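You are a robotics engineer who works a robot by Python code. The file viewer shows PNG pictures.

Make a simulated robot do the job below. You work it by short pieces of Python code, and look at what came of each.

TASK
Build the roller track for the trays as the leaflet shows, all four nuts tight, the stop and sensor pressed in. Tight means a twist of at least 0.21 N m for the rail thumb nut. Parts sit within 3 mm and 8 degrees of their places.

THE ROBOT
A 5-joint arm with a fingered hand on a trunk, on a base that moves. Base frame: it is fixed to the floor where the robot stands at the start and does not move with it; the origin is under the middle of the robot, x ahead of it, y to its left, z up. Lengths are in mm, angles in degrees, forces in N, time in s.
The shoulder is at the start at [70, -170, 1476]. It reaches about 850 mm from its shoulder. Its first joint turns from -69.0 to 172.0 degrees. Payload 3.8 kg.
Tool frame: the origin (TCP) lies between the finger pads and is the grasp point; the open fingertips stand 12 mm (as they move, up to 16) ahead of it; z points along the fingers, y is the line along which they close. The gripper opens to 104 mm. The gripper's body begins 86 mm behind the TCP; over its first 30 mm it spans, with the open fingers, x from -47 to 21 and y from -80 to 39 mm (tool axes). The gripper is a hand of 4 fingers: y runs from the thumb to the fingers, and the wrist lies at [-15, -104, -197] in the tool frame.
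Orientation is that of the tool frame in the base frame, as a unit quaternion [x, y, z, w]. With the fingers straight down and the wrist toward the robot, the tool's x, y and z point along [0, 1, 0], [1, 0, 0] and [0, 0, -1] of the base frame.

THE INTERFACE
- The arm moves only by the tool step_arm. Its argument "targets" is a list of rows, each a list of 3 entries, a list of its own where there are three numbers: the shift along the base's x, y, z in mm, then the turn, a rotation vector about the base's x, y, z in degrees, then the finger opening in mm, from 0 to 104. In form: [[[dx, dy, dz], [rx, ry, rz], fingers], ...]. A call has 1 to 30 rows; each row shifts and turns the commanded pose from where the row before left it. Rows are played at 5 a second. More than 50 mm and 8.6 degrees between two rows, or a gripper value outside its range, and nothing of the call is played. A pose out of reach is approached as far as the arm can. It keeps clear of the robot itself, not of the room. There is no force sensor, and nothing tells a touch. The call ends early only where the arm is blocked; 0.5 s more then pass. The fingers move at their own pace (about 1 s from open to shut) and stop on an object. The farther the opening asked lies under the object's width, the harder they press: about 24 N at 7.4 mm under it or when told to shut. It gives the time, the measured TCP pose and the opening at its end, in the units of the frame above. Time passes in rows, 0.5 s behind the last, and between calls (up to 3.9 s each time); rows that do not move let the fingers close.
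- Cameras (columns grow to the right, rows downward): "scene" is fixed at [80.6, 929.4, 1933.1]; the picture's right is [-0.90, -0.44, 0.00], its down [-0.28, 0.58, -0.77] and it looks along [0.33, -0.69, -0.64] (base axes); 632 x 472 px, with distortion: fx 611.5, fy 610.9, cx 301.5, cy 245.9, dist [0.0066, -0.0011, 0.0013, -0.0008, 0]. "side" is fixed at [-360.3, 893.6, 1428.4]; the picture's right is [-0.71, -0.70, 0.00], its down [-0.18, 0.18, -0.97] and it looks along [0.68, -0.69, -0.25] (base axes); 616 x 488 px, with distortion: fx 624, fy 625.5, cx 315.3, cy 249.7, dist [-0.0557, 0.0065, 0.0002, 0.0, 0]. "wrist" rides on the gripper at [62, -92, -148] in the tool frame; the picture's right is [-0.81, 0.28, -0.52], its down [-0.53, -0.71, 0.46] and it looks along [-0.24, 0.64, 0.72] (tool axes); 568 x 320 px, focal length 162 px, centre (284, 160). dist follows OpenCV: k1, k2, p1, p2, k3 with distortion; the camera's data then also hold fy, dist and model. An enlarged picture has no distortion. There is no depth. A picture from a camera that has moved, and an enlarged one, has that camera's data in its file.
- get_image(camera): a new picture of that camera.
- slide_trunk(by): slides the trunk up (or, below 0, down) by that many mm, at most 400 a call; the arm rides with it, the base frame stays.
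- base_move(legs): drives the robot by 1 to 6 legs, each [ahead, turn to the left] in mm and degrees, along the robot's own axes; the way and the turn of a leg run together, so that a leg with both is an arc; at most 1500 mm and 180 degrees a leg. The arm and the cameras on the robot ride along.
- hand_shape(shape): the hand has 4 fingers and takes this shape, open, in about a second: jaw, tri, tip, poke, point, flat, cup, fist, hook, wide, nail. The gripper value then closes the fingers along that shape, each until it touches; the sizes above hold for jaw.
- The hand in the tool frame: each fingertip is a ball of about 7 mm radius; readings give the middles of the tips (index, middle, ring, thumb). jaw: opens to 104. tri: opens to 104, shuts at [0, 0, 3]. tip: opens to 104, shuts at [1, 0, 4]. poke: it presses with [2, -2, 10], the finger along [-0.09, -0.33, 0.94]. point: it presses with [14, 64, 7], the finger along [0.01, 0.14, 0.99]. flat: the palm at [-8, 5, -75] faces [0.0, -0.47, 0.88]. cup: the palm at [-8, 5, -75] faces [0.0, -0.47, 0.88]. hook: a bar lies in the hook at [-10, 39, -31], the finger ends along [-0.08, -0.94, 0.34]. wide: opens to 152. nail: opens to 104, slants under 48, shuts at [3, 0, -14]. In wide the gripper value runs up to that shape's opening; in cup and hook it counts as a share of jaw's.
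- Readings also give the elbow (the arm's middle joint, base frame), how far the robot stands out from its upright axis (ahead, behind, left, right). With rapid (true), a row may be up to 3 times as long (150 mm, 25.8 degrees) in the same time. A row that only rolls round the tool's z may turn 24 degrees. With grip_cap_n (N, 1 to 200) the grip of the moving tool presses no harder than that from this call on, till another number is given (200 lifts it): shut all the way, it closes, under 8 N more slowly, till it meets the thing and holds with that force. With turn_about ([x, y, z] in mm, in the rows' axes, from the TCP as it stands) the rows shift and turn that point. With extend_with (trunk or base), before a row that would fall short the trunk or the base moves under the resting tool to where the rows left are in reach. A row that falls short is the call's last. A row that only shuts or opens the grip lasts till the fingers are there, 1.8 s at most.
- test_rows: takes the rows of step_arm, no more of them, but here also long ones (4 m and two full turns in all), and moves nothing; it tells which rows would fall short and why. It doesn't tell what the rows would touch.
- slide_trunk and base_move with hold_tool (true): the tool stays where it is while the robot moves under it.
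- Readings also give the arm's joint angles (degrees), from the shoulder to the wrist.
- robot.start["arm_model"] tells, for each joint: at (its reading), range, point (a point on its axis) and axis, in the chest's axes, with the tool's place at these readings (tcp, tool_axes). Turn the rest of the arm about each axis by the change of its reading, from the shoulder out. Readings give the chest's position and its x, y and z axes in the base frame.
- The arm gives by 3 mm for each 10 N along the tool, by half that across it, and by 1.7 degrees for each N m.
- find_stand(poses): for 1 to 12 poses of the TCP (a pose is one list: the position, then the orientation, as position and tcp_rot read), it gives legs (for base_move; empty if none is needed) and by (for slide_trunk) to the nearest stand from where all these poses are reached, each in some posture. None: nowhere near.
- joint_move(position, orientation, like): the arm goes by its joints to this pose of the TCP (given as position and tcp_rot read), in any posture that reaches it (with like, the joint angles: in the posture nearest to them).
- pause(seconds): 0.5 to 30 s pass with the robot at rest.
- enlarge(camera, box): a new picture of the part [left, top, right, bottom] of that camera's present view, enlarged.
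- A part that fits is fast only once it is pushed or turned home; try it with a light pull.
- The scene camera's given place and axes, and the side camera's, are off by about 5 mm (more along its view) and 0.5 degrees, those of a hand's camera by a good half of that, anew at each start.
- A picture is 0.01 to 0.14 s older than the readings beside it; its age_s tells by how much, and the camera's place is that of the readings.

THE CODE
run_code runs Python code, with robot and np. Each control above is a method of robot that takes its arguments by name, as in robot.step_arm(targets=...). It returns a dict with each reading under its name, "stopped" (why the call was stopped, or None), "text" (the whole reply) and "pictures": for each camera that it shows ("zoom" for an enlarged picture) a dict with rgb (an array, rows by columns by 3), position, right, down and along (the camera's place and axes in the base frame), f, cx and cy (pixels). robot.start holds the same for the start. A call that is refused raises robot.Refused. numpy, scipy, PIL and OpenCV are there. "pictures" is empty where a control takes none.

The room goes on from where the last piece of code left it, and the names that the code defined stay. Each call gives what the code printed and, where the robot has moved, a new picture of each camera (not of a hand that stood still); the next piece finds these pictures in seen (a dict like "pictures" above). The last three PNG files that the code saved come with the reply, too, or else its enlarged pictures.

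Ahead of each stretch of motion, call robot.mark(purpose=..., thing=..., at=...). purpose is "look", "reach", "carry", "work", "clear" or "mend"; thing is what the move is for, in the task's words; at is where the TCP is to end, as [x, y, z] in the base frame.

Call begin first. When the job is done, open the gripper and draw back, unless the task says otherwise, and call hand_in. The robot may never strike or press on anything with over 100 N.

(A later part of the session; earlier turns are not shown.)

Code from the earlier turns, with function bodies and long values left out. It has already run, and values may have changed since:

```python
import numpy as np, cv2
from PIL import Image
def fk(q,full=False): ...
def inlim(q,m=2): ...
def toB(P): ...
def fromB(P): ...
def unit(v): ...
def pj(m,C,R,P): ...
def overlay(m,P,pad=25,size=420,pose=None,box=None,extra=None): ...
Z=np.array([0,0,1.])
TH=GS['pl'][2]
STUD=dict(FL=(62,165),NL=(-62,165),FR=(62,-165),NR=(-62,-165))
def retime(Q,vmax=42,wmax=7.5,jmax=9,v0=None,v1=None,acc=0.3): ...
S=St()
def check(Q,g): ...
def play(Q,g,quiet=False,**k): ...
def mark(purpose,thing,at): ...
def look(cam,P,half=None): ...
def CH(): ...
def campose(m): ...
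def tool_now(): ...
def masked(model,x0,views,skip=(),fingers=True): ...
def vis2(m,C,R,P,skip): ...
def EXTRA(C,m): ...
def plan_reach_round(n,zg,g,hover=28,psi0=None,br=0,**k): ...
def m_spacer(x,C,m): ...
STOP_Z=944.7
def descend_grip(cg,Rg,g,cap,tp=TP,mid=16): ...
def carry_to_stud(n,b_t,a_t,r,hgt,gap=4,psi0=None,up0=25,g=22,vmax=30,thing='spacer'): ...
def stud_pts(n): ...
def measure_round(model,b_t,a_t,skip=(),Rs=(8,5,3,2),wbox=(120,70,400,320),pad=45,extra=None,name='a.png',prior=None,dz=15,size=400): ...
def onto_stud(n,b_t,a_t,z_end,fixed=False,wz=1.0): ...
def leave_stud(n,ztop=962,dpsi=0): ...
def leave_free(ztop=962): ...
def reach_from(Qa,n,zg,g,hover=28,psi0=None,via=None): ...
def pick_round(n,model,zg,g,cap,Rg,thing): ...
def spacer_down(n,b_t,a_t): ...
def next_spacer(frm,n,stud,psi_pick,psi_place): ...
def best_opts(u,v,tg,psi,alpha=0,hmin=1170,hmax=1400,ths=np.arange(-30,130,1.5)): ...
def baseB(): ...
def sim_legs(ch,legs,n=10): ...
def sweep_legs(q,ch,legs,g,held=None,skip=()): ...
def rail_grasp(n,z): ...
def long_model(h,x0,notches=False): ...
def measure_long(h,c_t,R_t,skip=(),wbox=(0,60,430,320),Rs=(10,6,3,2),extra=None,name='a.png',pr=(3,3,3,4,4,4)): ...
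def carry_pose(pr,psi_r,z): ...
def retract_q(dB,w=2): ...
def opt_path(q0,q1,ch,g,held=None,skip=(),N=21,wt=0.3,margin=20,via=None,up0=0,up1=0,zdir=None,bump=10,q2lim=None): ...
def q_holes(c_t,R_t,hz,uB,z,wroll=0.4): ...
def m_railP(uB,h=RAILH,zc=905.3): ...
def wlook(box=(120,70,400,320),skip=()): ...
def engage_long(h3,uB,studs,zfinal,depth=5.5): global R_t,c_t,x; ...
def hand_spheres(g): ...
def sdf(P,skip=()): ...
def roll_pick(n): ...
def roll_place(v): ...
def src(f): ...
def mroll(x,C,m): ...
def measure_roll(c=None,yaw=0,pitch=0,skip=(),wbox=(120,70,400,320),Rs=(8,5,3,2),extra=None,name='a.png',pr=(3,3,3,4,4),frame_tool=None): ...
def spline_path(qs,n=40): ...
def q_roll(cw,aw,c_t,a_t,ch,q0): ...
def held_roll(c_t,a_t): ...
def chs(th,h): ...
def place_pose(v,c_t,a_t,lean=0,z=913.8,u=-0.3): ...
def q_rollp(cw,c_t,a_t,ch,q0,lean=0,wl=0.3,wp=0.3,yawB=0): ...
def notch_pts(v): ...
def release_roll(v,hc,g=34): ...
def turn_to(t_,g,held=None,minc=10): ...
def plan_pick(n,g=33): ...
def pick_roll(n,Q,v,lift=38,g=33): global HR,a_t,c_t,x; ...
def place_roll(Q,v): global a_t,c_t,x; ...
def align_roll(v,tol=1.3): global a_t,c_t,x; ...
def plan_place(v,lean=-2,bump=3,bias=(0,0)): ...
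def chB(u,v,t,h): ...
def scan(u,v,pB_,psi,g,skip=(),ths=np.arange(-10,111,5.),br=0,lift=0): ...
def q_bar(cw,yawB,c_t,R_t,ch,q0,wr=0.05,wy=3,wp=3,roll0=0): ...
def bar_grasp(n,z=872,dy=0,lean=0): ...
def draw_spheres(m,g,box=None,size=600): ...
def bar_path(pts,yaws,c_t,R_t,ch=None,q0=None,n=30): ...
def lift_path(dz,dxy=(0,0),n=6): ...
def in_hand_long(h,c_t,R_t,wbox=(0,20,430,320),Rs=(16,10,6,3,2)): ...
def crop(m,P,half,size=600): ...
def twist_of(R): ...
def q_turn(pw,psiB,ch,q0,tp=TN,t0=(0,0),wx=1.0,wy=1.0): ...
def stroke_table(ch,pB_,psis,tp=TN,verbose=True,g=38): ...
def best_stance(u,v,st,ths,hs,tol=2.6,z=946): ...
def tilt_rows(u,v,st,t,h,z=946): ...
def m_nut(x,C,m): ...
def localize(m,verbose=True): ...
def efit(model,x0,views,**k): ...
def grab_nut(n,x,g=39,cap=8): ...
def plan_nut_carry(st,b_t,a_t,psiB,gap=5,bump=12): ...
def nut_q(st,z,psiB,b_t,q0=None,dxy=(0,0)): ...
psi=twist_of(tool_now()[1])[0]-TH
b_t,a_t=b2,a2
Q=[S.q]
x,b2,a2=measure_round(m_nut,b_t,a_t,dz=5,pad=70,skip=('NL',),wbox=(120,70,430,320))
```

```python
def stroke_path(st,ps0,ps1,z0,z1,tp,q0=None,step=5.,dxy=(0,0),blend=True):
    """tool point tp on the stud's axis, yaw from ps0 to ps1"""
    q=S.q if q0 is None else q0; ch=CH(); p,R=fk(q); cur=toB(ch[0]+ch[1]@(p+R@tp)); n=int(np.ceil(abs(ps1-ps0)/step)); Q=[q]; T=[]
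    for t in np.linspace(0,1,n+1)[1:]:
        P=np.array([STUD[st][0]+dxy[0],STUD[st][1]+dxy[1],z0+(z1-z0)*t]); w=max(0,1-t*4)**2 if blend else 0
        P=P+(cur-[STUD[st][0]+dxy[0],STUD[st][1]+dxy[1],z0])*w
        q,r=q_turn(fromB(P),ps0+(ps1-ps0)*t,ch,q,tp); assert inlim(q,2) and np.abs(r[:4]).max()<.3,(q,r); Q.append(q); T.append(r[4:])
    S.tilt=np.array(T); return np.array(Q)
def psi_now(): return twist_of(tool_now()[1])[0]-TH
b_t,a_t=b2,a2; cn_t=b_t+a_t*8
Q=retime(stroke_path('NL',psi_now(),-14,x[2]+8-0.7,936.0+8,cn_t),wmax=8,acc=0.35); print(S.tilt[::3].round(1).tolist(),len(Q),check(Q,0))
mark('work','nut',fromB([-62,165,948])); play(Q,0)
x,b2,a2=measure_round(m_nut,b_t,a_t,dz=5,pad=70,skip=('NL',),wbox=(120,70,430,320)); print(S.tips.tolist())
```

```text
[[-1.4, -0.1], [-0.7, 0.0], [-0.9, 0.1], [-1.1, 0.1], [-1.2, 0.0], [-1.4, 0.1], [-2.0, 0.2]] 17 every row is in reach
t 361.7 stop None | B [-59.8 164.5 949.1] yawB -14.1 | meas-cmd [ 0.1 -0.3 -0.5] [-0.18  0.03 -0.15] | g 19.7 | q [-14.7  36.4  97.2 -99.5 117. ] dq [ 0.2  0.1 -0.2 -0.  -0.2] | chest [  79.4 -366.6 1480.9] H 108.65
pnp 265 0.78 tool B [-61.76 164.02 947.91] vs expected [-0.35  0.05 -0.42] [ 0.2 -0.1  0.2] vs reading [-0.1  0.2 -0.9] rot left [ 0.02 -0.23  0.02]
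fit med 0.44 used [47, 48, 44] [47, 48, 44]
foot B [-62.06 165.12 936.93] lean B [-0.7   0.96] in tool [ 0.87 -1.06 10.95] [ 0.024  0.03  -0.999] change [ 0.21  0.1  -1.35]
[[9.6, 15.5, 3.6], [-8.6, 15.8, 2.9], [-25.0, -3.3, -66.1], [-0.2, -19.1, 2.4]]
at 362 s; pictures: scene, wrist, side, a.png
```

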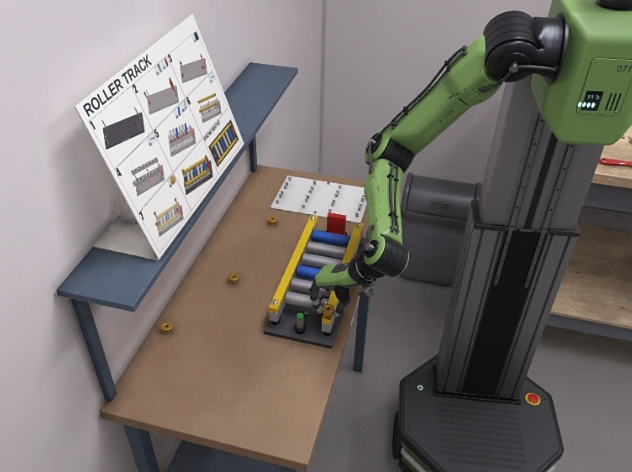

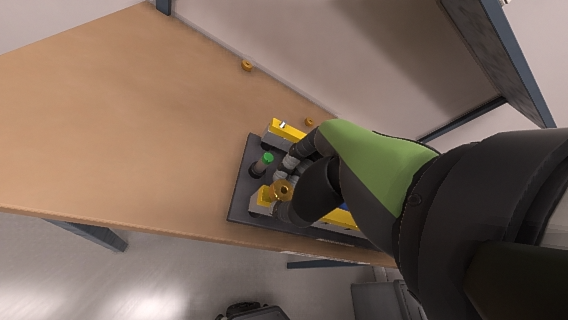

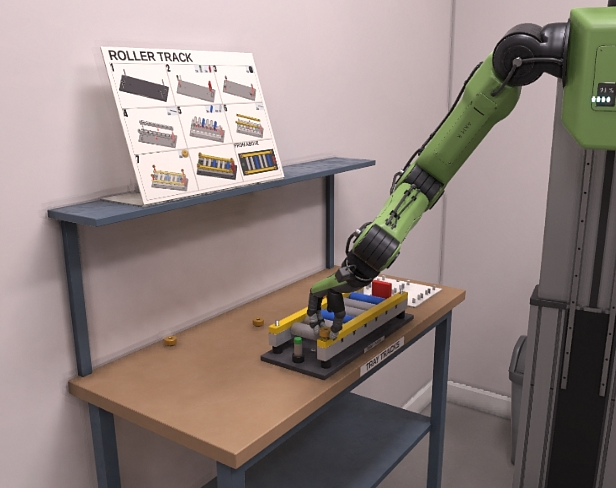

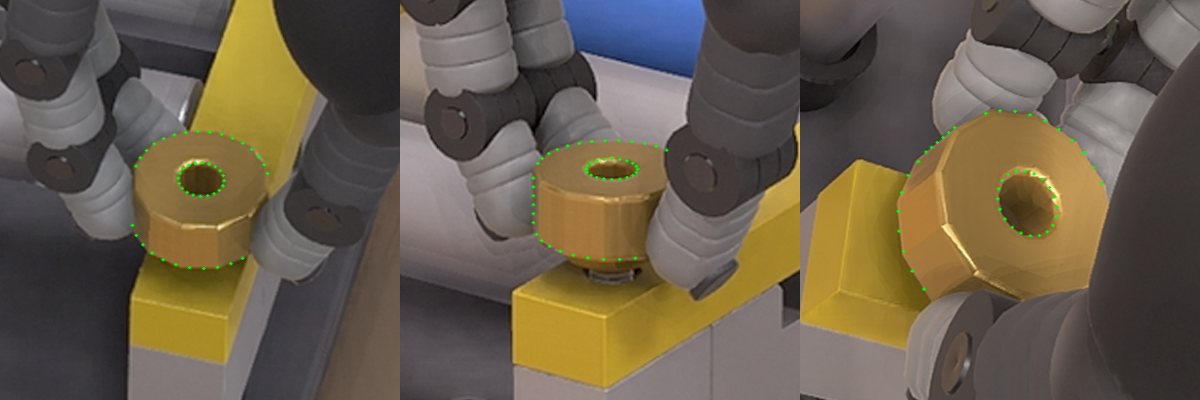

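```python
def nut_poly(b,phi,C,rv=14.1):
    P=[];T=[]
    for k in range(12):
        a0=np.radians(phi+30*k); a1=a0+np.pi/6; v0=np.array([np.cos(a0),np.sin(a0),0]); v1=np.array([np.cos(a1),np.sin(a1),0]); nm=unit(v0+v1); t=unit(v1-v0)
        facing=nm@unit(C-b-Z*10)
        for s in (0.2,0.4,0.6,0.8):
            e=v0+(v1-v0)*s
            if facing<0.0: P.append(b+e*(rv-0.35)+Z*15.6); T.append(t)
            else: P+=[b+e*(rv-0.7)+Z*16,b+e*(rv-0.1)+Z*4.5]; T+=[t,t]
        if v0@unit((C-b)*[1,1,0])>0.25:
            for z in (6,8,10,12,14): P.append(b+v0*rv+Z*z); T.append(Z)
    return np.array(P),np.array(T)
def facet_angle(b,VA,skip,verbose=True):
    phis=np.arange(0,30,1.); out=[]
    for m in VA:
        C,R=campose(m); uv0=pj(m,C,R,np.array([b+Z*10]))[0].astype(int); h=130; l,t=max(0,uv0[0]-h),max(0,uv0[1]-h)
        im=cv2.GaussianBlur(m['rgb'][t:uv0[1]+h,l:uv0[0]+h].astype(np.float32),(0,0),1.0); gx=cv2.Sobel(im,cv2.CV_32F,1,0); gy=cv2.Sobel(im,cv2.CV_32F,0,1)
        sc=[]
        for ph in phis:
            P,T=nut_poly(b,ph,C); ok=vis2(m,C,R,P,skip); P,T=P[ok],T[ok]
            if len(P)<5: sc.append(0); continue
            uv=pj(m,C,R,P); tt=pj(m,C,R,P+T*0.1)-uv; tt/=np.linalg.norm(tt,axis=1)[:,None]; uv=(uv-[l,t]).astype(np.float32)
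            best=np.zeros(len(P)); vert=T[:,2]>0.5
            for o in (-1.5,-0.75,0,0.75,1.5):
                w=(uv+np.c_[-tt[:,1],tt[:,0]]*o).astype(np.float32)
                X=cv2.remap(gx,w[None,:,0],w[None,:,1],cv2.INTER_LINEAR)[0]; Y=cv2.remap(gy,w[None,:,0],w[None,:,1],cv2.INTER_LINEAR)[0]
                gn=np.linalg.norm(-X*tt[:,1:]+Y*tt[:,:1],axis=1); gt=np.linalg.norm(X*tt[:,:1]+Y*tt[:,1:],axis=1)
                best=np.maximum(best,np.sqrt(np.maximum(gn-np.where(vert,1,4)*gt,0)))
            sc.append(best[vert].mean()*0.7+best[~vert].mean() if vert.any() and (~vert).any() else best.mean())
        sc=np.array(sc); out.append((sc-sc.mean()))
    out=np.array(out); z=(out*np.exp(1j*np.radians(phis*12))).sum(1); ph=np.degrees(np.angle(z.sum()))/12%30
    if verbose: print('facet',round(ph,1),'per view',(np.degrees(np.angle(z))/12%30).round(1),np.abs(z).round(0))
    return ph
def nut_fixed(st,z0,wbox=(120,70,430,320),name='a.png'):
    """the nut on its stud: height and facet angle"""
    mw=wlook(wbox); b=fromB([*STUD[st],z0]); VA=[look('scene',b+Z*8),look('side',b+Z*8),mw]; x0=np.array([*b,0,0])
    mm=masked(m_nut,x0,VA,(st,)); x=efit(mm,x0,VA,Rs=(6,4,3,2),prior=lambda x:(x-x0)/[.3,.3,3,.3,.3],verbose=False)
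    ph=facet_angle(x[:3],VA,(st,)); print('nut foot',toB(x[:3]).round(2),'in tool',(S.Rn.T@(x[:3]-S.pn)).round(2),'tips',S.tips[[0,1,3]].tolist())
    if name:
        Image.fromarray(np.hstack([overlay(m,nut_poly(x[:3],ph,campose(m)[0])[0],size=400,pad=40) for m in VA])).save(name)
    S.VA=VA; return x[2],ph
NC=np.array([0.4,-1.1,3.5])
def regrip(st,ps1,zf,cap,g=38):
    Qb=retime(stroke_path(st,psi_now(),ps1,zf+10,zf+10,NC),wmax=8.2,acc=0.4); Q=np.vstack([Qb[:1],Qb,Qb[-1:]])
    play(Q,np.r_[np.full(len(Q)-2,g),0],grip_cap_n=cap,quiet=True)
def stroke(st,ps1,zf,dz=0.6,wmax=8.2,quiet=False):
    play(retime(stroke_path(st,psi_now(),ps1,zf+10,zf+10-dz,NC),wmax=wmax,acc=0.4),0,quiet=quiet)
zf,ph=nut_fixed('NL',936.9,name='b.png')
regrip('NL',90,zf,10); z1,ph1=nut_fixed('NL',zf,name='c.png')
stroke('NL',-15,zf); zf,ph=nut_fixed('NL',zf-0.4)
```

```text
pnp 265 0.78 tool B [-61.78 164.03 947.93] vs expected [-0.02  0.01  0.02] [ 0.02 -0.22  0.02] vs reading [-0.1  0.2 -0.9] rot left [ 0.02 -0.22  0.02]
facet 8.6 per view [8.3 7.3 9.7] [53. 38. 70.]
nut foot [-62.01 165.15 936.91] in tool [ 0.91 -0.99 11.  ] tips [[9.6, 15.5, 3.6], [-8.6, 15.8, 2.9], [-0.2, -19.1, 2.4]]
pnp 136 0.8 tool B [-61.24 167.14 949.38] vs expected [ 0.39  1.19 -1.09] [-0.04 -0.27 -0.35] vs reading [-1.8  0.1 -0.2] rot left [-0.35  0.01  0.06]
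facet 4.9 per view [0.4 0.8 7.5] [38. 14. 80.]
nut foot [-62.22 164.95 936.84] in tool [ 1.13 -2.74 12.42] tips [[8.6, 16.7, 3.9], [-9.6, 15.4, 4.3], [-0.4, -21.3, 3.0]]
t 370.9 stop None | B [-58.5 164.5 948.9] yawB -15.0 | meas-cmd [2.5 1.2 0.4] [ 0.25 -0.18 -0.02] | g 19.4 | q [-14.8  36.4  97.3 -99.8 118.1] dq [-0.3  0.2  0.1  0.4  0.4] | chest [  78.4 -368.3 1479.2] H 108.65
pnp 273 0.8 tool B [-61.07 162.8  948.54] vs expected [ 0.16 -1.55 -1.31] [ 0.25 -0.21  0.04] vs reading [-0.5 -1.1 -0.1] rot left [ 0.   -0.05  0.  ]
facet 27.4 per view [27.1 28.5 26.7] [51. 55. 63.]
nut foot [-61.97 165.25 936.6 ] in tool [ 1.97 -2.14 11.87] tips [[9.1, 16.1, 3.2], [-8.5, 13.4, 3.2], [-0.3, -20.4, 2.3]]
at 371 s; pictures: scene, wrist, side, b.png, c.png, a.png
```

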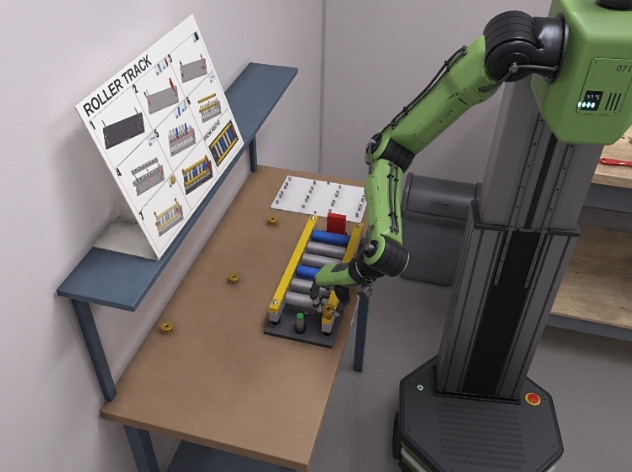

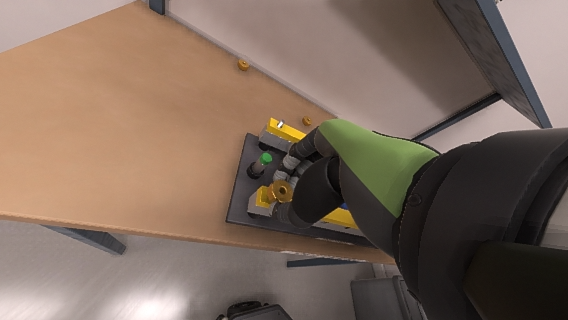

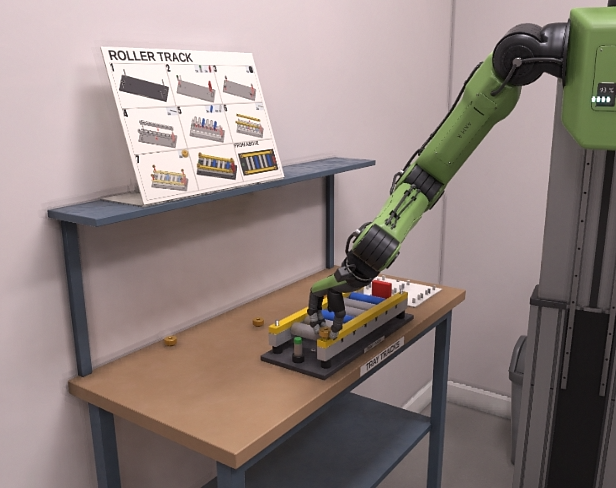

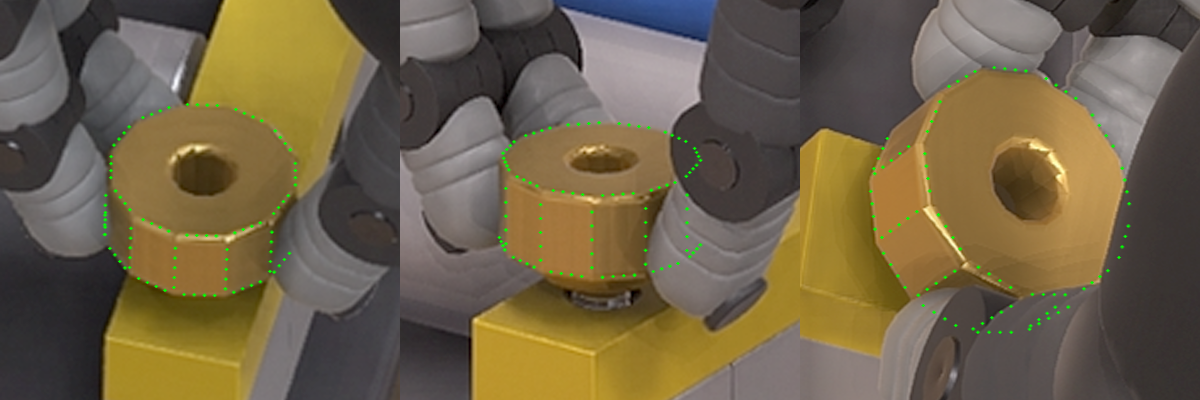

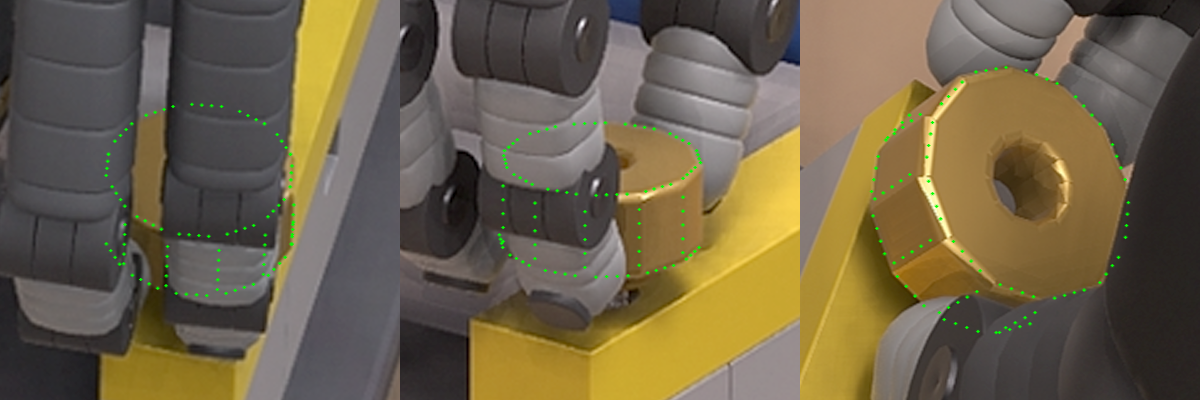

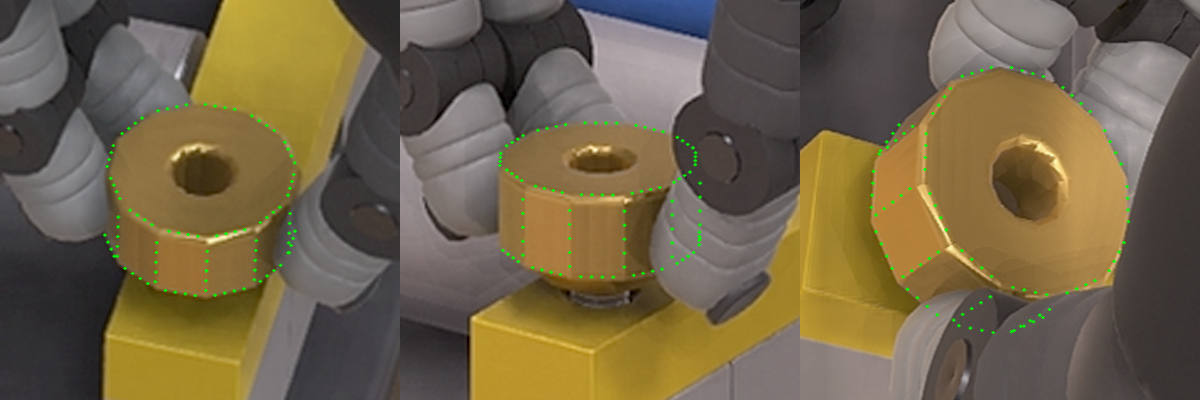

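```python
def cycle(st,hi,lo,cap,name=None):
    global zf,ph
    regrip(st,hi,zf,cap); stroke(st,lo,zf,dz=0.45,quiet=True)
    z0,p0=zf,ph; zf,ph=nut_fixed(st,zf-0.4,name=name); exp=hi-lo; d=(p0-ph-exp+15)%30-15
    print(f'== t {S.r["clock"]} dz {zf-z0:.2f} facet step {(p0-ph)%30:.1f} (if free: {exp+d:.0f} of {exp})'); return d,zf-z0
for i in range(3):
    d,dz=cycle('NL',105,-30,10,name='abc'[i]+'.png')
```

```text
pnp 255 0.8 tool B [-61.06 163.6  950.35] vs expected [ 0.52 -0.6   0.65] [-0.22 -0.01  0.72] vs reading [-0.6 -0.4 -0.6] rot left [-0.01 -0.12  0.02]
facet 21.5 per view [19.7 23.5 21.8] [44. 33. 59.]
nut foot [-61.97 165.44 936.27] in tool [ 0.88 -2.91 13.9 ] tips [[9.6, 15.2, 3.8], [-8.8, 14.9, 4.3], [0.0, -20.2, 3.1]]
== t 381.2 dz -0.32 facet step 5.9 (if free: 126 of 135)
pnp 255 0.8 tool B [-61.92 163.43 949.73] vs expected [-0.36 -0.76  0.35] [-0.09 -0.14 -0.05] vs reading [ 0.5 -1.7 -0.4] rot left [-0.01 -0.11  0.02]
facet 8.3 per view [8.5 8.4 8. ] [51. 45. 75.]
nut foot [-62.18 165.37 935.85] in tool [ 1.23 -2.39 13.75] tips [[9.0, 17.5, 3.8], [-10.1, 15.4, 3.2], [-0.9, -18.7, 2.6]]
== t 391.9 dz -0.42 facet step 13.2 (if free: 133 of 135)
pnp 255 0.78 tool B [-60.88 163.99 949.54] vs expected [ 0.68 -0.2   0.58] [ 0.01 -0.38 -0.46] vs reading [ 0.8 -1.1  0.2] rot left [-0.02 -0.21  0.04]
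facet 26.5 per view [24.1 27.3 27.1] [44. 59. 84.]
nut foot [-61.9  165.27 935.17] in tool [ 0.22 -2.78 14.19] tips [[9.9, 15.2, 3.9], [-9.6, 15.3, 3.7], [0.4, -19.9, 3.4]]
== t 403.5 dz -0.68 facet step 11.8 (if free: 132 of 135)
at 404 s; pictures: scene, wrist, side, a.png, b.png, c.png
```

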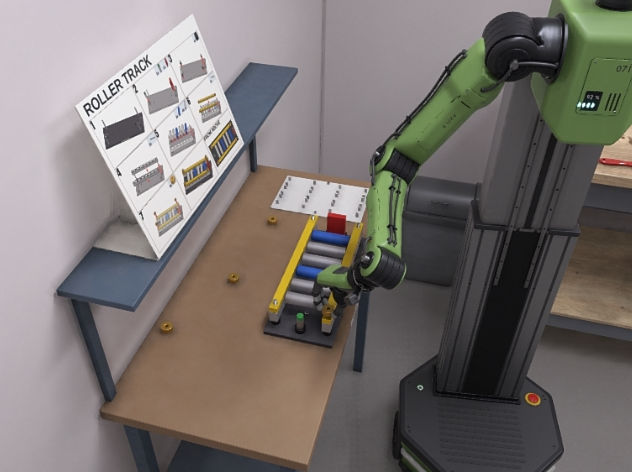

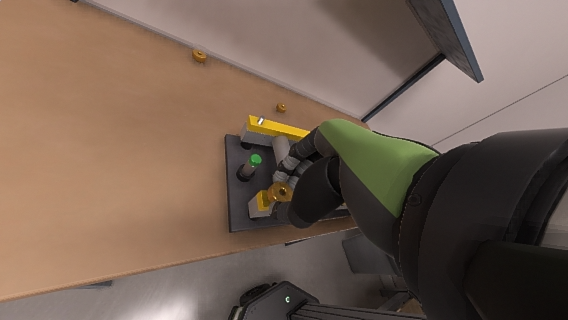

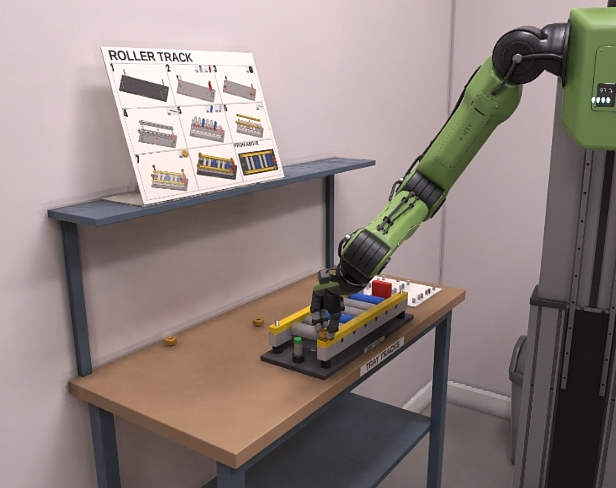

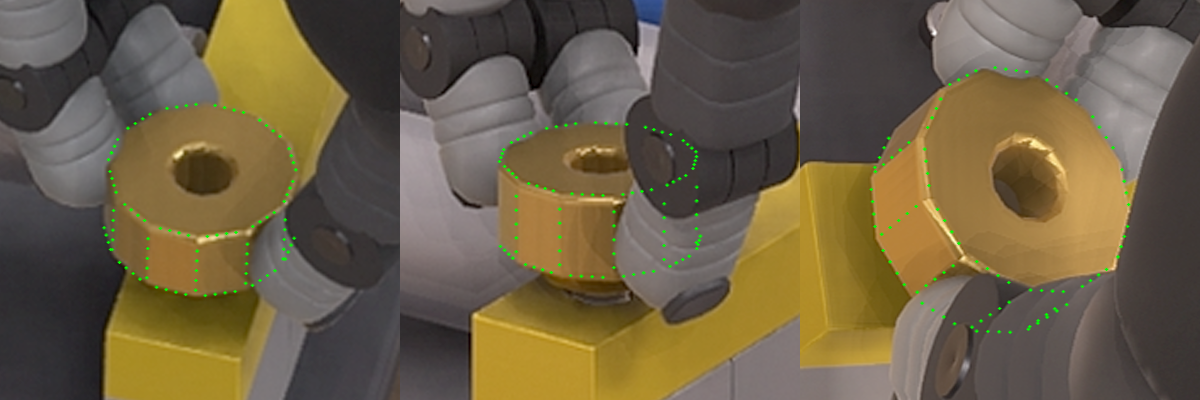

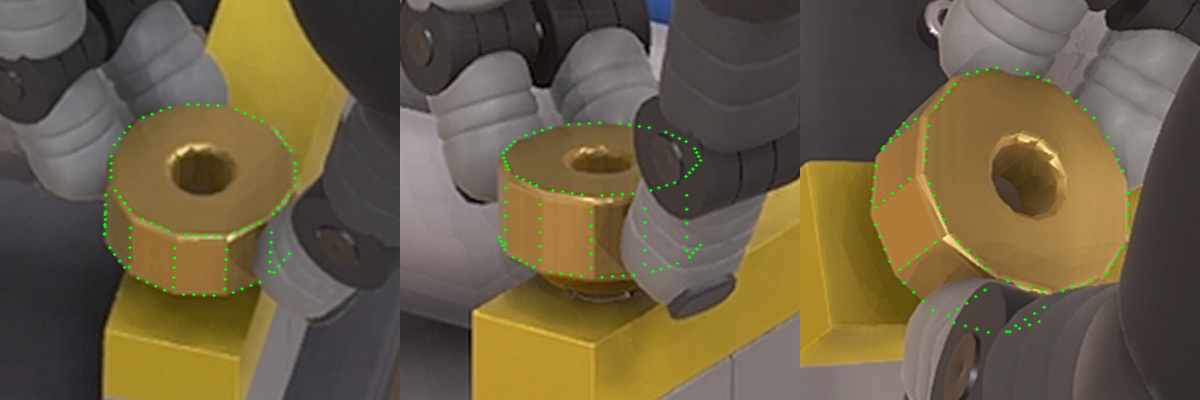

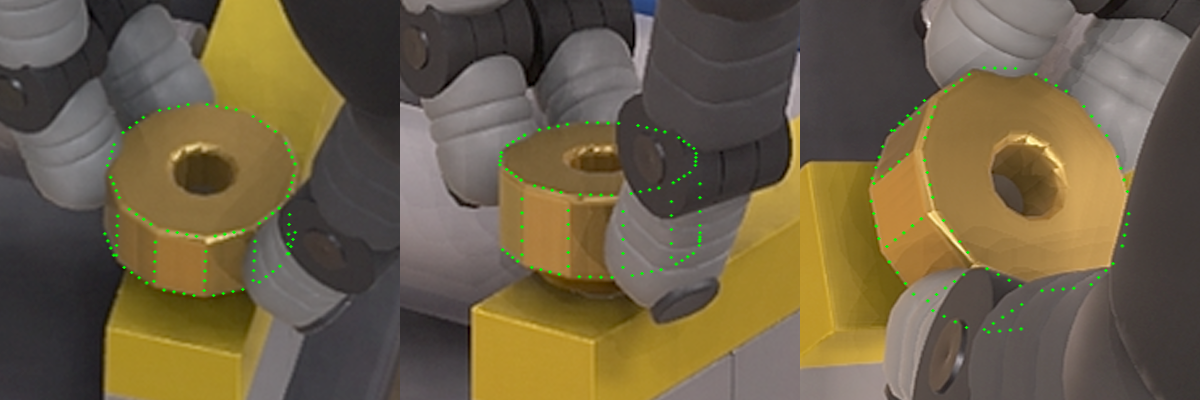

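```python
for i in range(4):
    d,dz=cycle('NL',105,-30,10,name='abc'[i%3]+'.png')
    if zf<933.85 or abs(d+3)>8: break
```

```text
pnp 254 0.78 tool B [-61.04 164.24 949.48] vs expected [0.53 0.05 1.21] [-0.12 -0.15  0.12] vs reading [ 0.6 -0.8 -0.5] rot left [-0.02 -0.21  0.04]
facet 19.8 per view [18.1 22.1 20.2] [52. 32. 47.]
nut foot [-62.   165.43 934.88] in tool [ 0.23 -2.64 14.44] tips [[10.0, 14.9, 4.5], [-9.0, 15.7, 4.5], [1.0, -19.5, 2.3]]
== t 414.3 dz -0.29 facet step 6.6 (if free: 127 of 135)
pnp 254 0.81 tool B [-61.54 164.44 948.41] vs expected [0.01 0.25 0.42] [ 0.1  -0.2  -0.02] vs reading [ 0.  -0.3  0.3] rot left [-0.01 -0.16  0.03]
facet 1.3 per view [1.5 1.3 1.3] [44. 57. 94.]
nut foot [-62.06 165.04 934.25] in tool [-0.09 -1.88 14.06] tips [[9.9, 14.8, 5.0], [-8.1, 16.0, 3.8], [1.4, -18.9, 2.1]]
== t 425.2 dz -0.63 facet step 18.5 (if free: 138 of 135)
pnp 253 0.8 PnP doubtful 0.7 1.0 -> keeping the model pose
facet 21.7 per view [20.7 22.6 22.2] [53. 46. 40.]
nut foot [-62.03 165.06 933.91] in tool [ 0.21 -1.92 13.33] tips [[10.0, 16.9, 3.4], [-8.7, 16.6, 4.1], [-0.4, -17.4, 3.4]]
== t 435.8 dz -0.33 facet step 9.6 (if free: 130 of 135)
pnp 253 0.78 tool B [-61.99 165.   947.29] vs expected [-0.45  0.81  0.27] [ 0.37 -0.28  0.15] vs reading [-0.4 -0.8 -0. ] rot left [-0.01 -0.1   0.02]
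facet 5.9 per view [6.2 6.6 5.3] [47. 43. 84.]
nut foot [-62.18 165.28 933.54] in tool [-0.26 -1.41 13.68] tips [[9.2, 16.8, 4.4], [-8.1, 16.6, 3.4], [-0.2, -19.1, 3.2]]
== t 446.7 dz -0.37 facet step 15.9 (if free: 136 of 135)
at 447 s; pictures: scene, wrist, side, b.png, c.png, a.png
```

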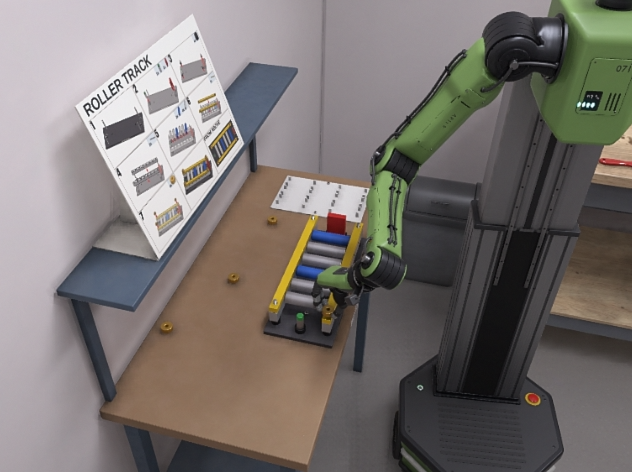

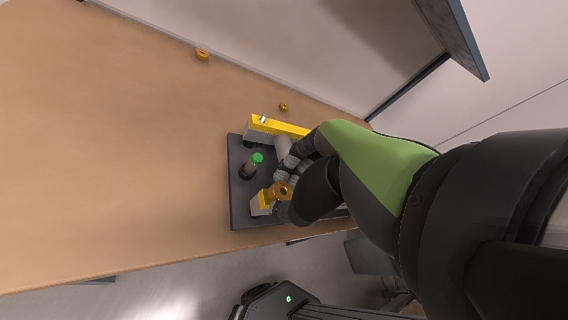

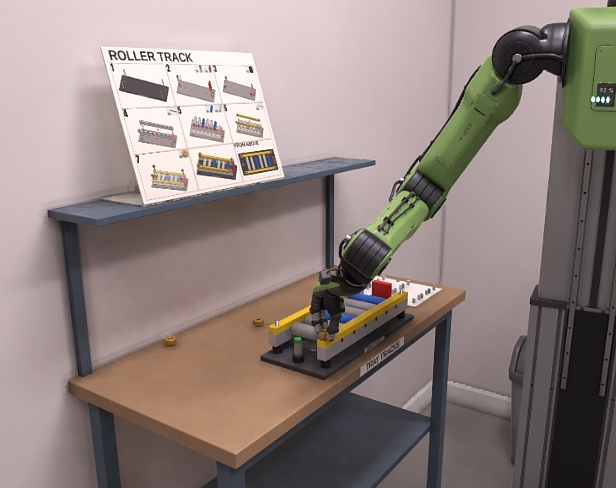

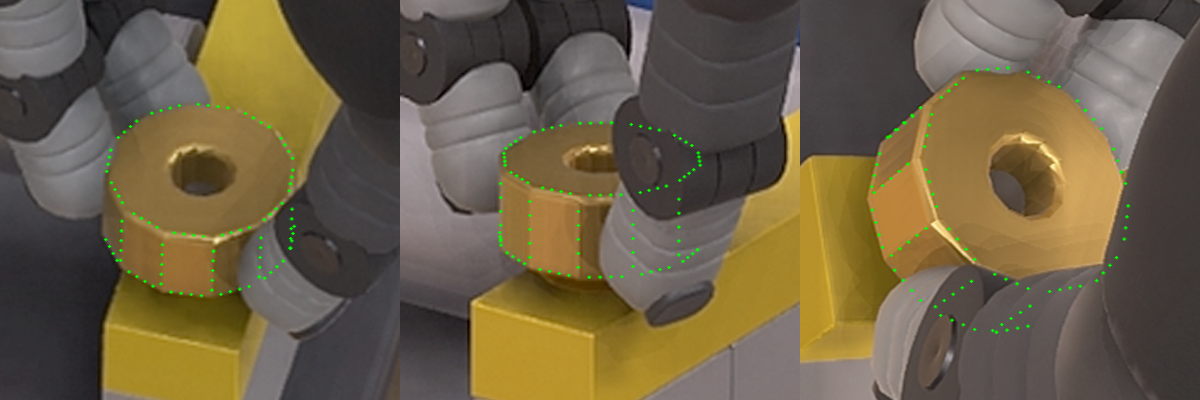

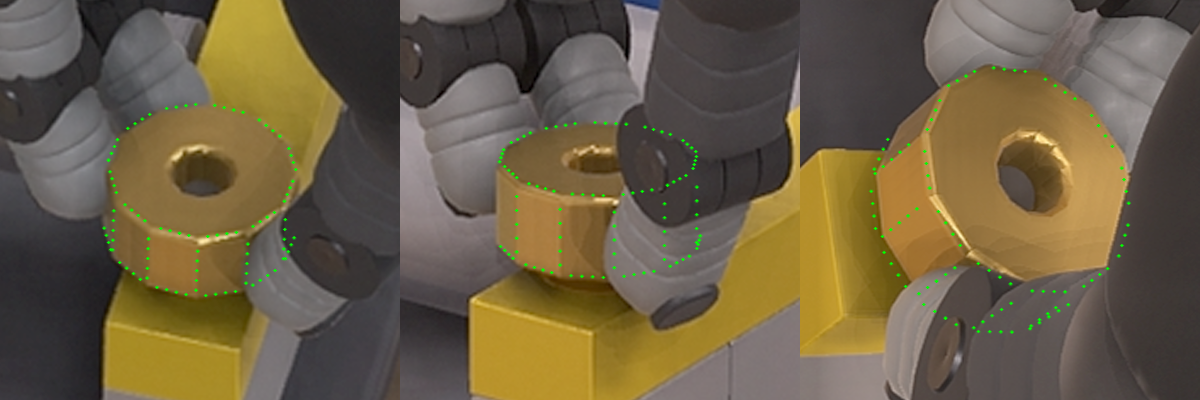

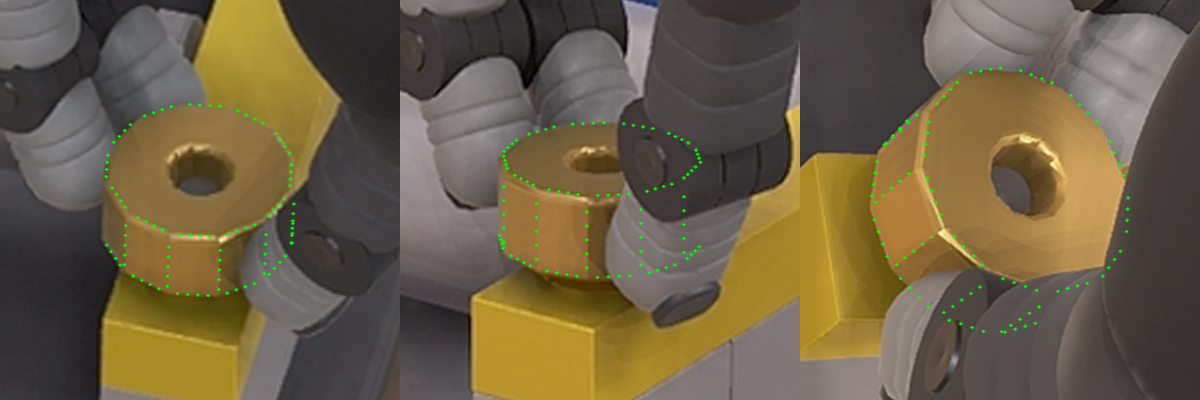

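```python
regrip('NL',90,zf,24); print(S.tips.tolist(), S.r['grip_width'])
zf,ph=nut_fixed('NL',zf,name='c.png')
stroke('NL',45,zf,dz=0.15); z1,ph1=nut_fixed('NL',zf,name='b.png'); print('step',(ph-ph1)%30)
```

```text
[[9.8, 15.0, 4.3], [-8.9, 17.6, 4.0], [-24.6, -7.0, -60.1], [1.6, -18.3, 2.9]] 17.5
pnp 131 0.82 tool B [-63.49 165.31 947.31] vs expected [-1.85 -0.61  0.2 ] [-0.35  0.31 -0.22] vs reading [-1.8 -0.3 -0.6] rot left [-0.16  0.01  0.03]
facet 6.7 per view [0.  8.3 5.6] [ 0. 49. 69.]
nut foot [-62.16 164.95 933.19] in tool [-1.27 -0.97 14.09] tips [[9.8, 15.0, 4.3], [-8.9, 17.6, 4.0], [1.6, -18.3, 2.9]]
t 455.0 stop None | B [-60.6 167.5 947.7] yawB 45.5 | meas-cmd [-1.2  1.5  0.6] [-0.03 -0.16  0.53] | g 16.3 | q [-38.   51.6 104.8 -53.9  90.9] dq [-0.   0.2  0.1  0.2 -0.2] | chest [  78.1 -367.6 1479.5] H 108.65
pnp 116 0.8 tool B [-62.56 167.6  947.17] vs expected [-1.57  2.16  0.61] [-0.11  0.16  1.01] vs reading [-0.2  0.8 -0.2] rot left [-0.24  0.14 -0.  ]
facet 7.0 per view [5.8 7.1 7.5] [35. 11. 75.]
nut foot [-62.   165.08 933.31] in tool [-2.19 -1.71 13.82] tips [[9.5, 13.7, 4.2], [-8.3, 16.8, 3.9], [-3.8, -19.1, 3.4]]
step 29.745173832889478
at 455 s; pictures: scene, wrist, side, c.png, b.png
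```

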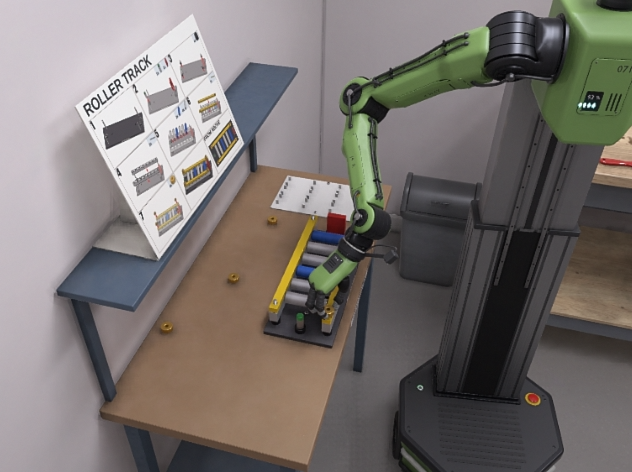

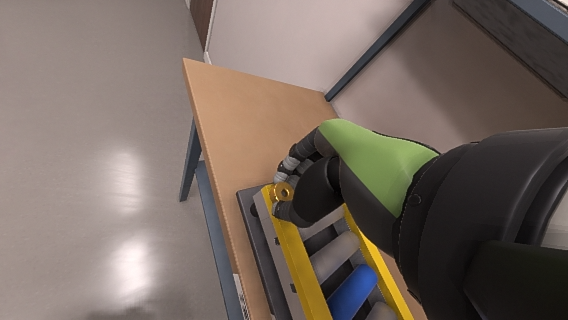

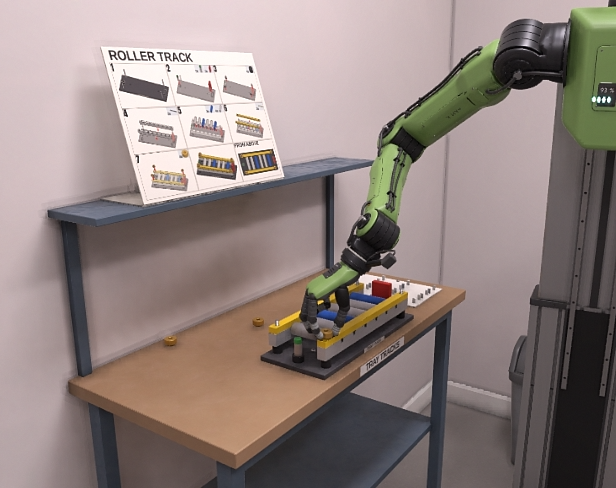

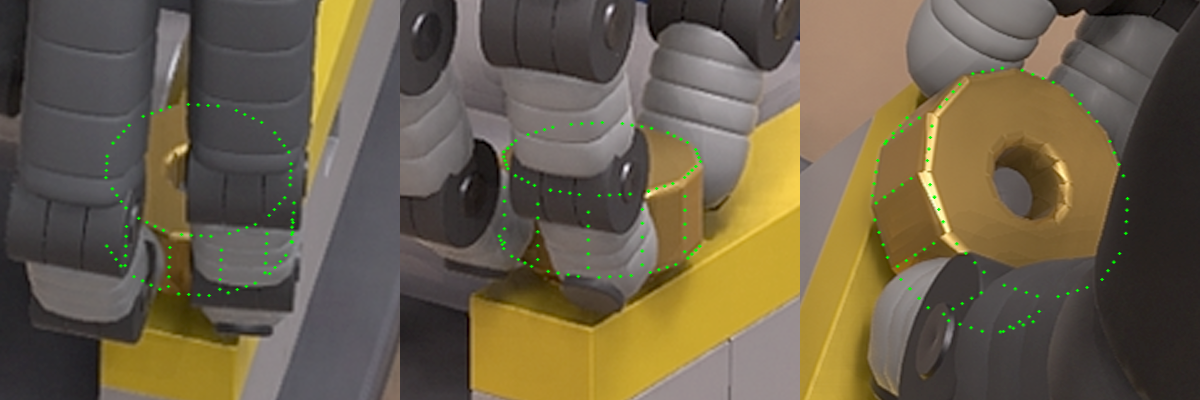

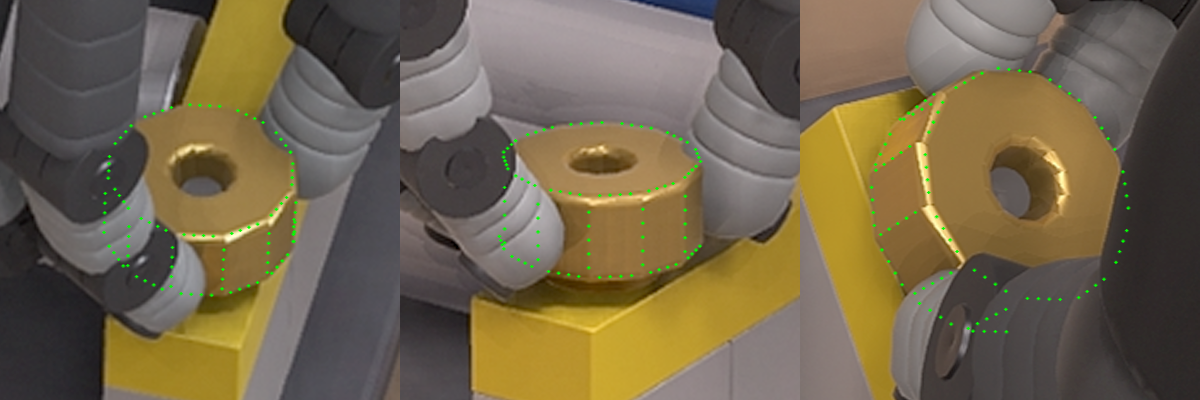

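```python
zf,ph=z1,ph1
def twist_on(st,dpsi,name='b.png'):
    global ph
    p,R=tool_now(); tp=R.T@(fromB([*STUD[st],zf+10])-p); ps=psi_now()
    play(retime(stroke_path(st,ps,ps-dpsi,zf+10,zf+10,tp,blend=False),wmax=6,acc=0.4),0)
    z1,ph1=nut_fixed(st,zf,name=name); print('== step',round((ph-ph1+3)%30-3,1),'of',dpsi,'z',round(z1,2)); ph=ph1
twist_on('NL',20)
```

```text
t 456.4 stop None | B [-58.6 167.  947.7] yawB 25.4 | meas-cmd [ 0.7 -0.4  0.3] [-0.03 -0.09 -0.58] | g 15.8 | q [-30.5  45.4 104.8 -71.4  98.2] dq [-0.2  0.1  0.2 -0.5  0.5] | chest [  78.5 -367.9 1479.5] H 108.64
pnp 152 0.74 tool B [-61.58 166.49 947.97] vs expected [ 0.06 -1.14  0.8 ] [-0.05 -0.09  0.02] vs reading [-1.2 -0.   0.6] rot left [ 0.01 -0.01  0.  ]
facet 25.8 per view [26.5 26.6 25.1] [45. 24. 74.]
nut foot [-61.84 164.94 933.12] in tool [-1.27 -1.25 14.82] tips [[9.5, 13.7, 4.2], [-7.6, 16.2, 3.7], [-3.8, -19.1, 3.4]]
== step 11.2 of 20 z 933.12
at 456 s; pictures: scene, wrist, side, b.png
```

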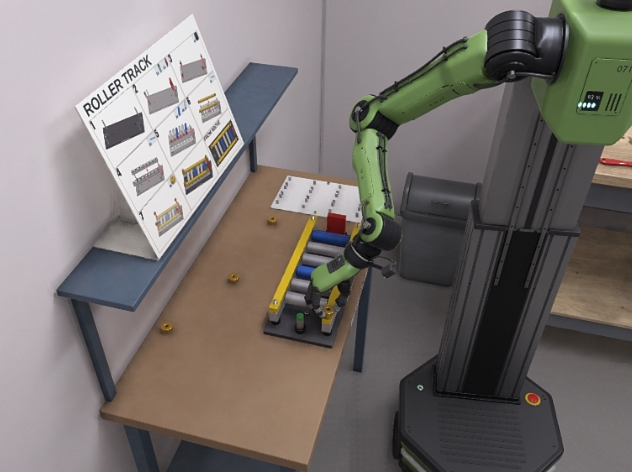

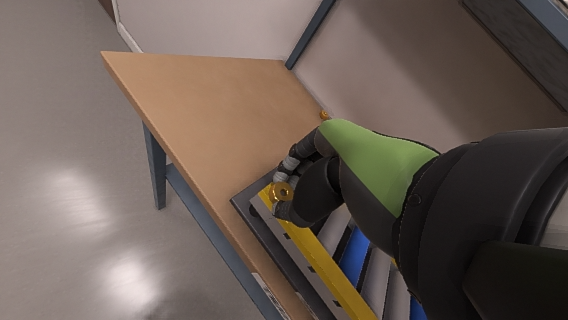

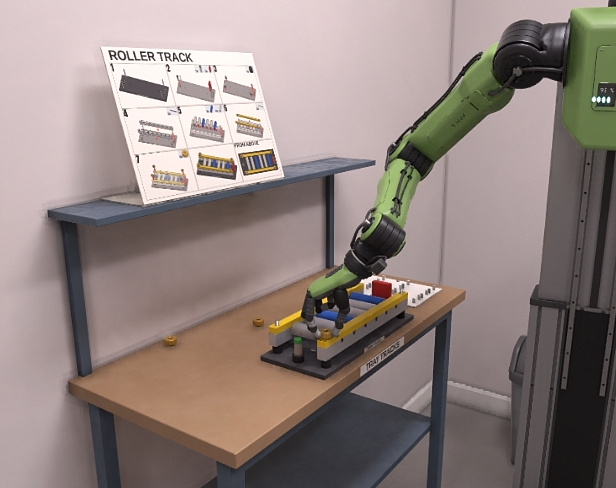

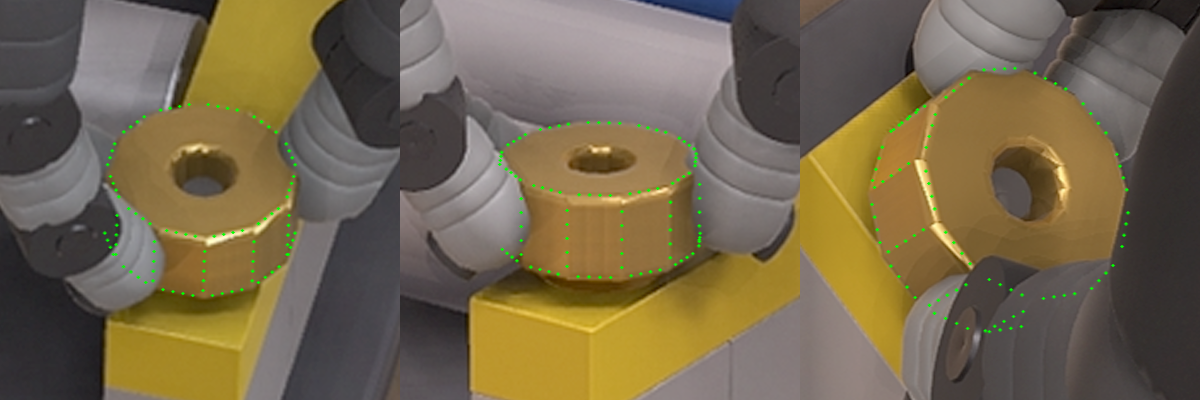

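```python
twist_on('NL',22)
```

```text
t 457.8 stop None | B [-58.7 167.3 947.4] yawB 4.1 | meas-cmd [ 0.8 -1.3 -1.4] [-0.22 -0.06  0.01] | g 15.8 | q [-21.8  39.9 101.5 -87.5 107.4] dq [-0.1 -0.  -0.3  0.2 -0.1] | chest [  77.8 -366.1 1479.8] H 108.65
pnp 280 0.74 tool B [-60.86 166.23 947.28] vs expected [ 0.23  0.02 -0.69] [-0.04 -0.06  0.53] vs reading [-0.2 -0.4  0.2] rot left [ 0.02 -0.05  0.  ]
facet 10.7 per view [ 9.5 11.1 11.2] [36. 33. 59.]
nut foot [-61.95 165.13 933.09] in tool [-1.02 -1.59 14.15] tips [[9.5, 13.7, 4.2], [-7.6, 16.2, 3.7], [-3.8, -19.1, 3.4]]
== step 15.1 of 22 z 933.09
at 458 s; pictures: scene, wrist, side, b.png
```

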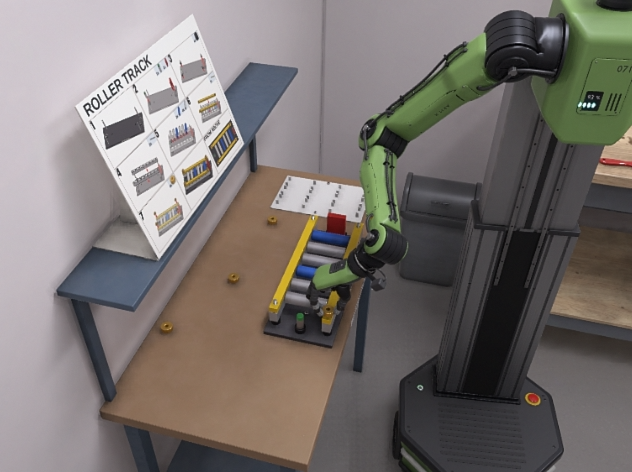

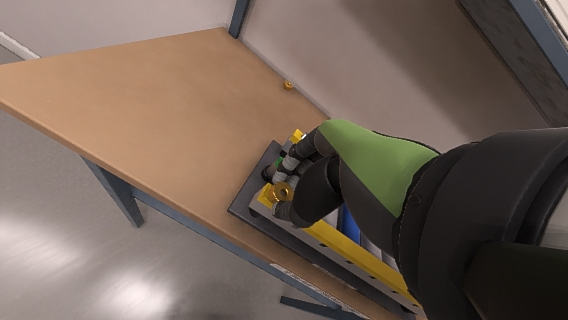

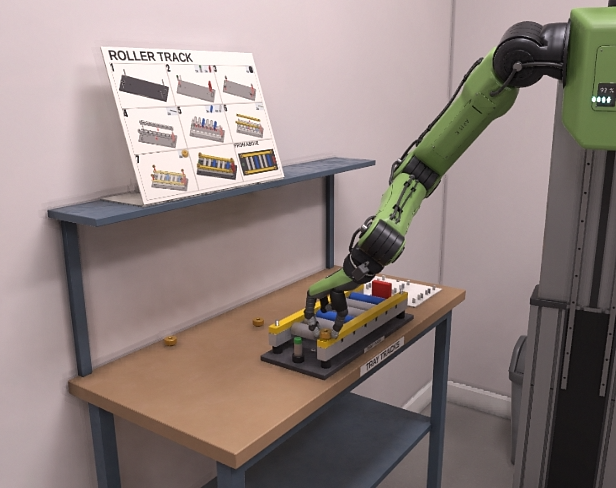

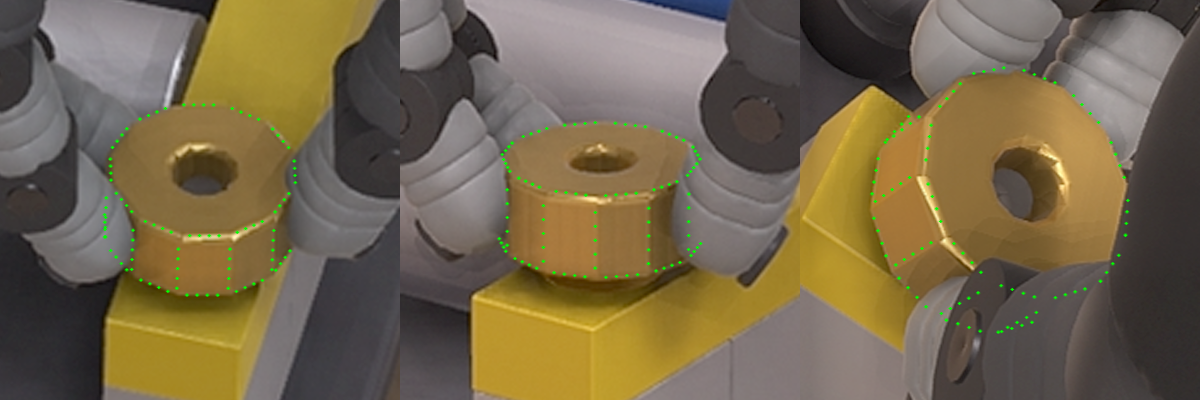

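```python
twist_on('NL',24)
```

```text
t 459.6 stop None | B [-49.  165.1 946.2] yawB -20.9 | meas-cmd [ 7.2  3.8 -0.6] [-0.05 -0.5  -1.41] | g 5.5 | q [ -11.5   35.7   93.6 -102.8  120.6] dq [ 1.1  0.2 -1.4 -0.6  0.5] | chest [  81.5 -368.9 1480.1] H 108.60
pnp 265 0.82 tool B [-52.63 165.5  946.36] vs expected [ 7.97 -0.16 -0.97] [-0.19 -0.58 -1.42] vs reading [-2.   0.7  0.5] rot left [ 0.   -0.28  0.04]
facet 4.7 per view [3.6 4.  5.9] [52. 30. 66.]
nut foot [-62.   165.08 932.7 ] in tool [-3.86 -9.5  13.02] tips [[5.9, 7.0, 2.9], [-7.3, 9.9, 2.4], [13.6, 4.7, -3.9]]
== step 6.0 of 24 z 932.7
at 460 s; pictures: scene, wrist, side, b.png
```

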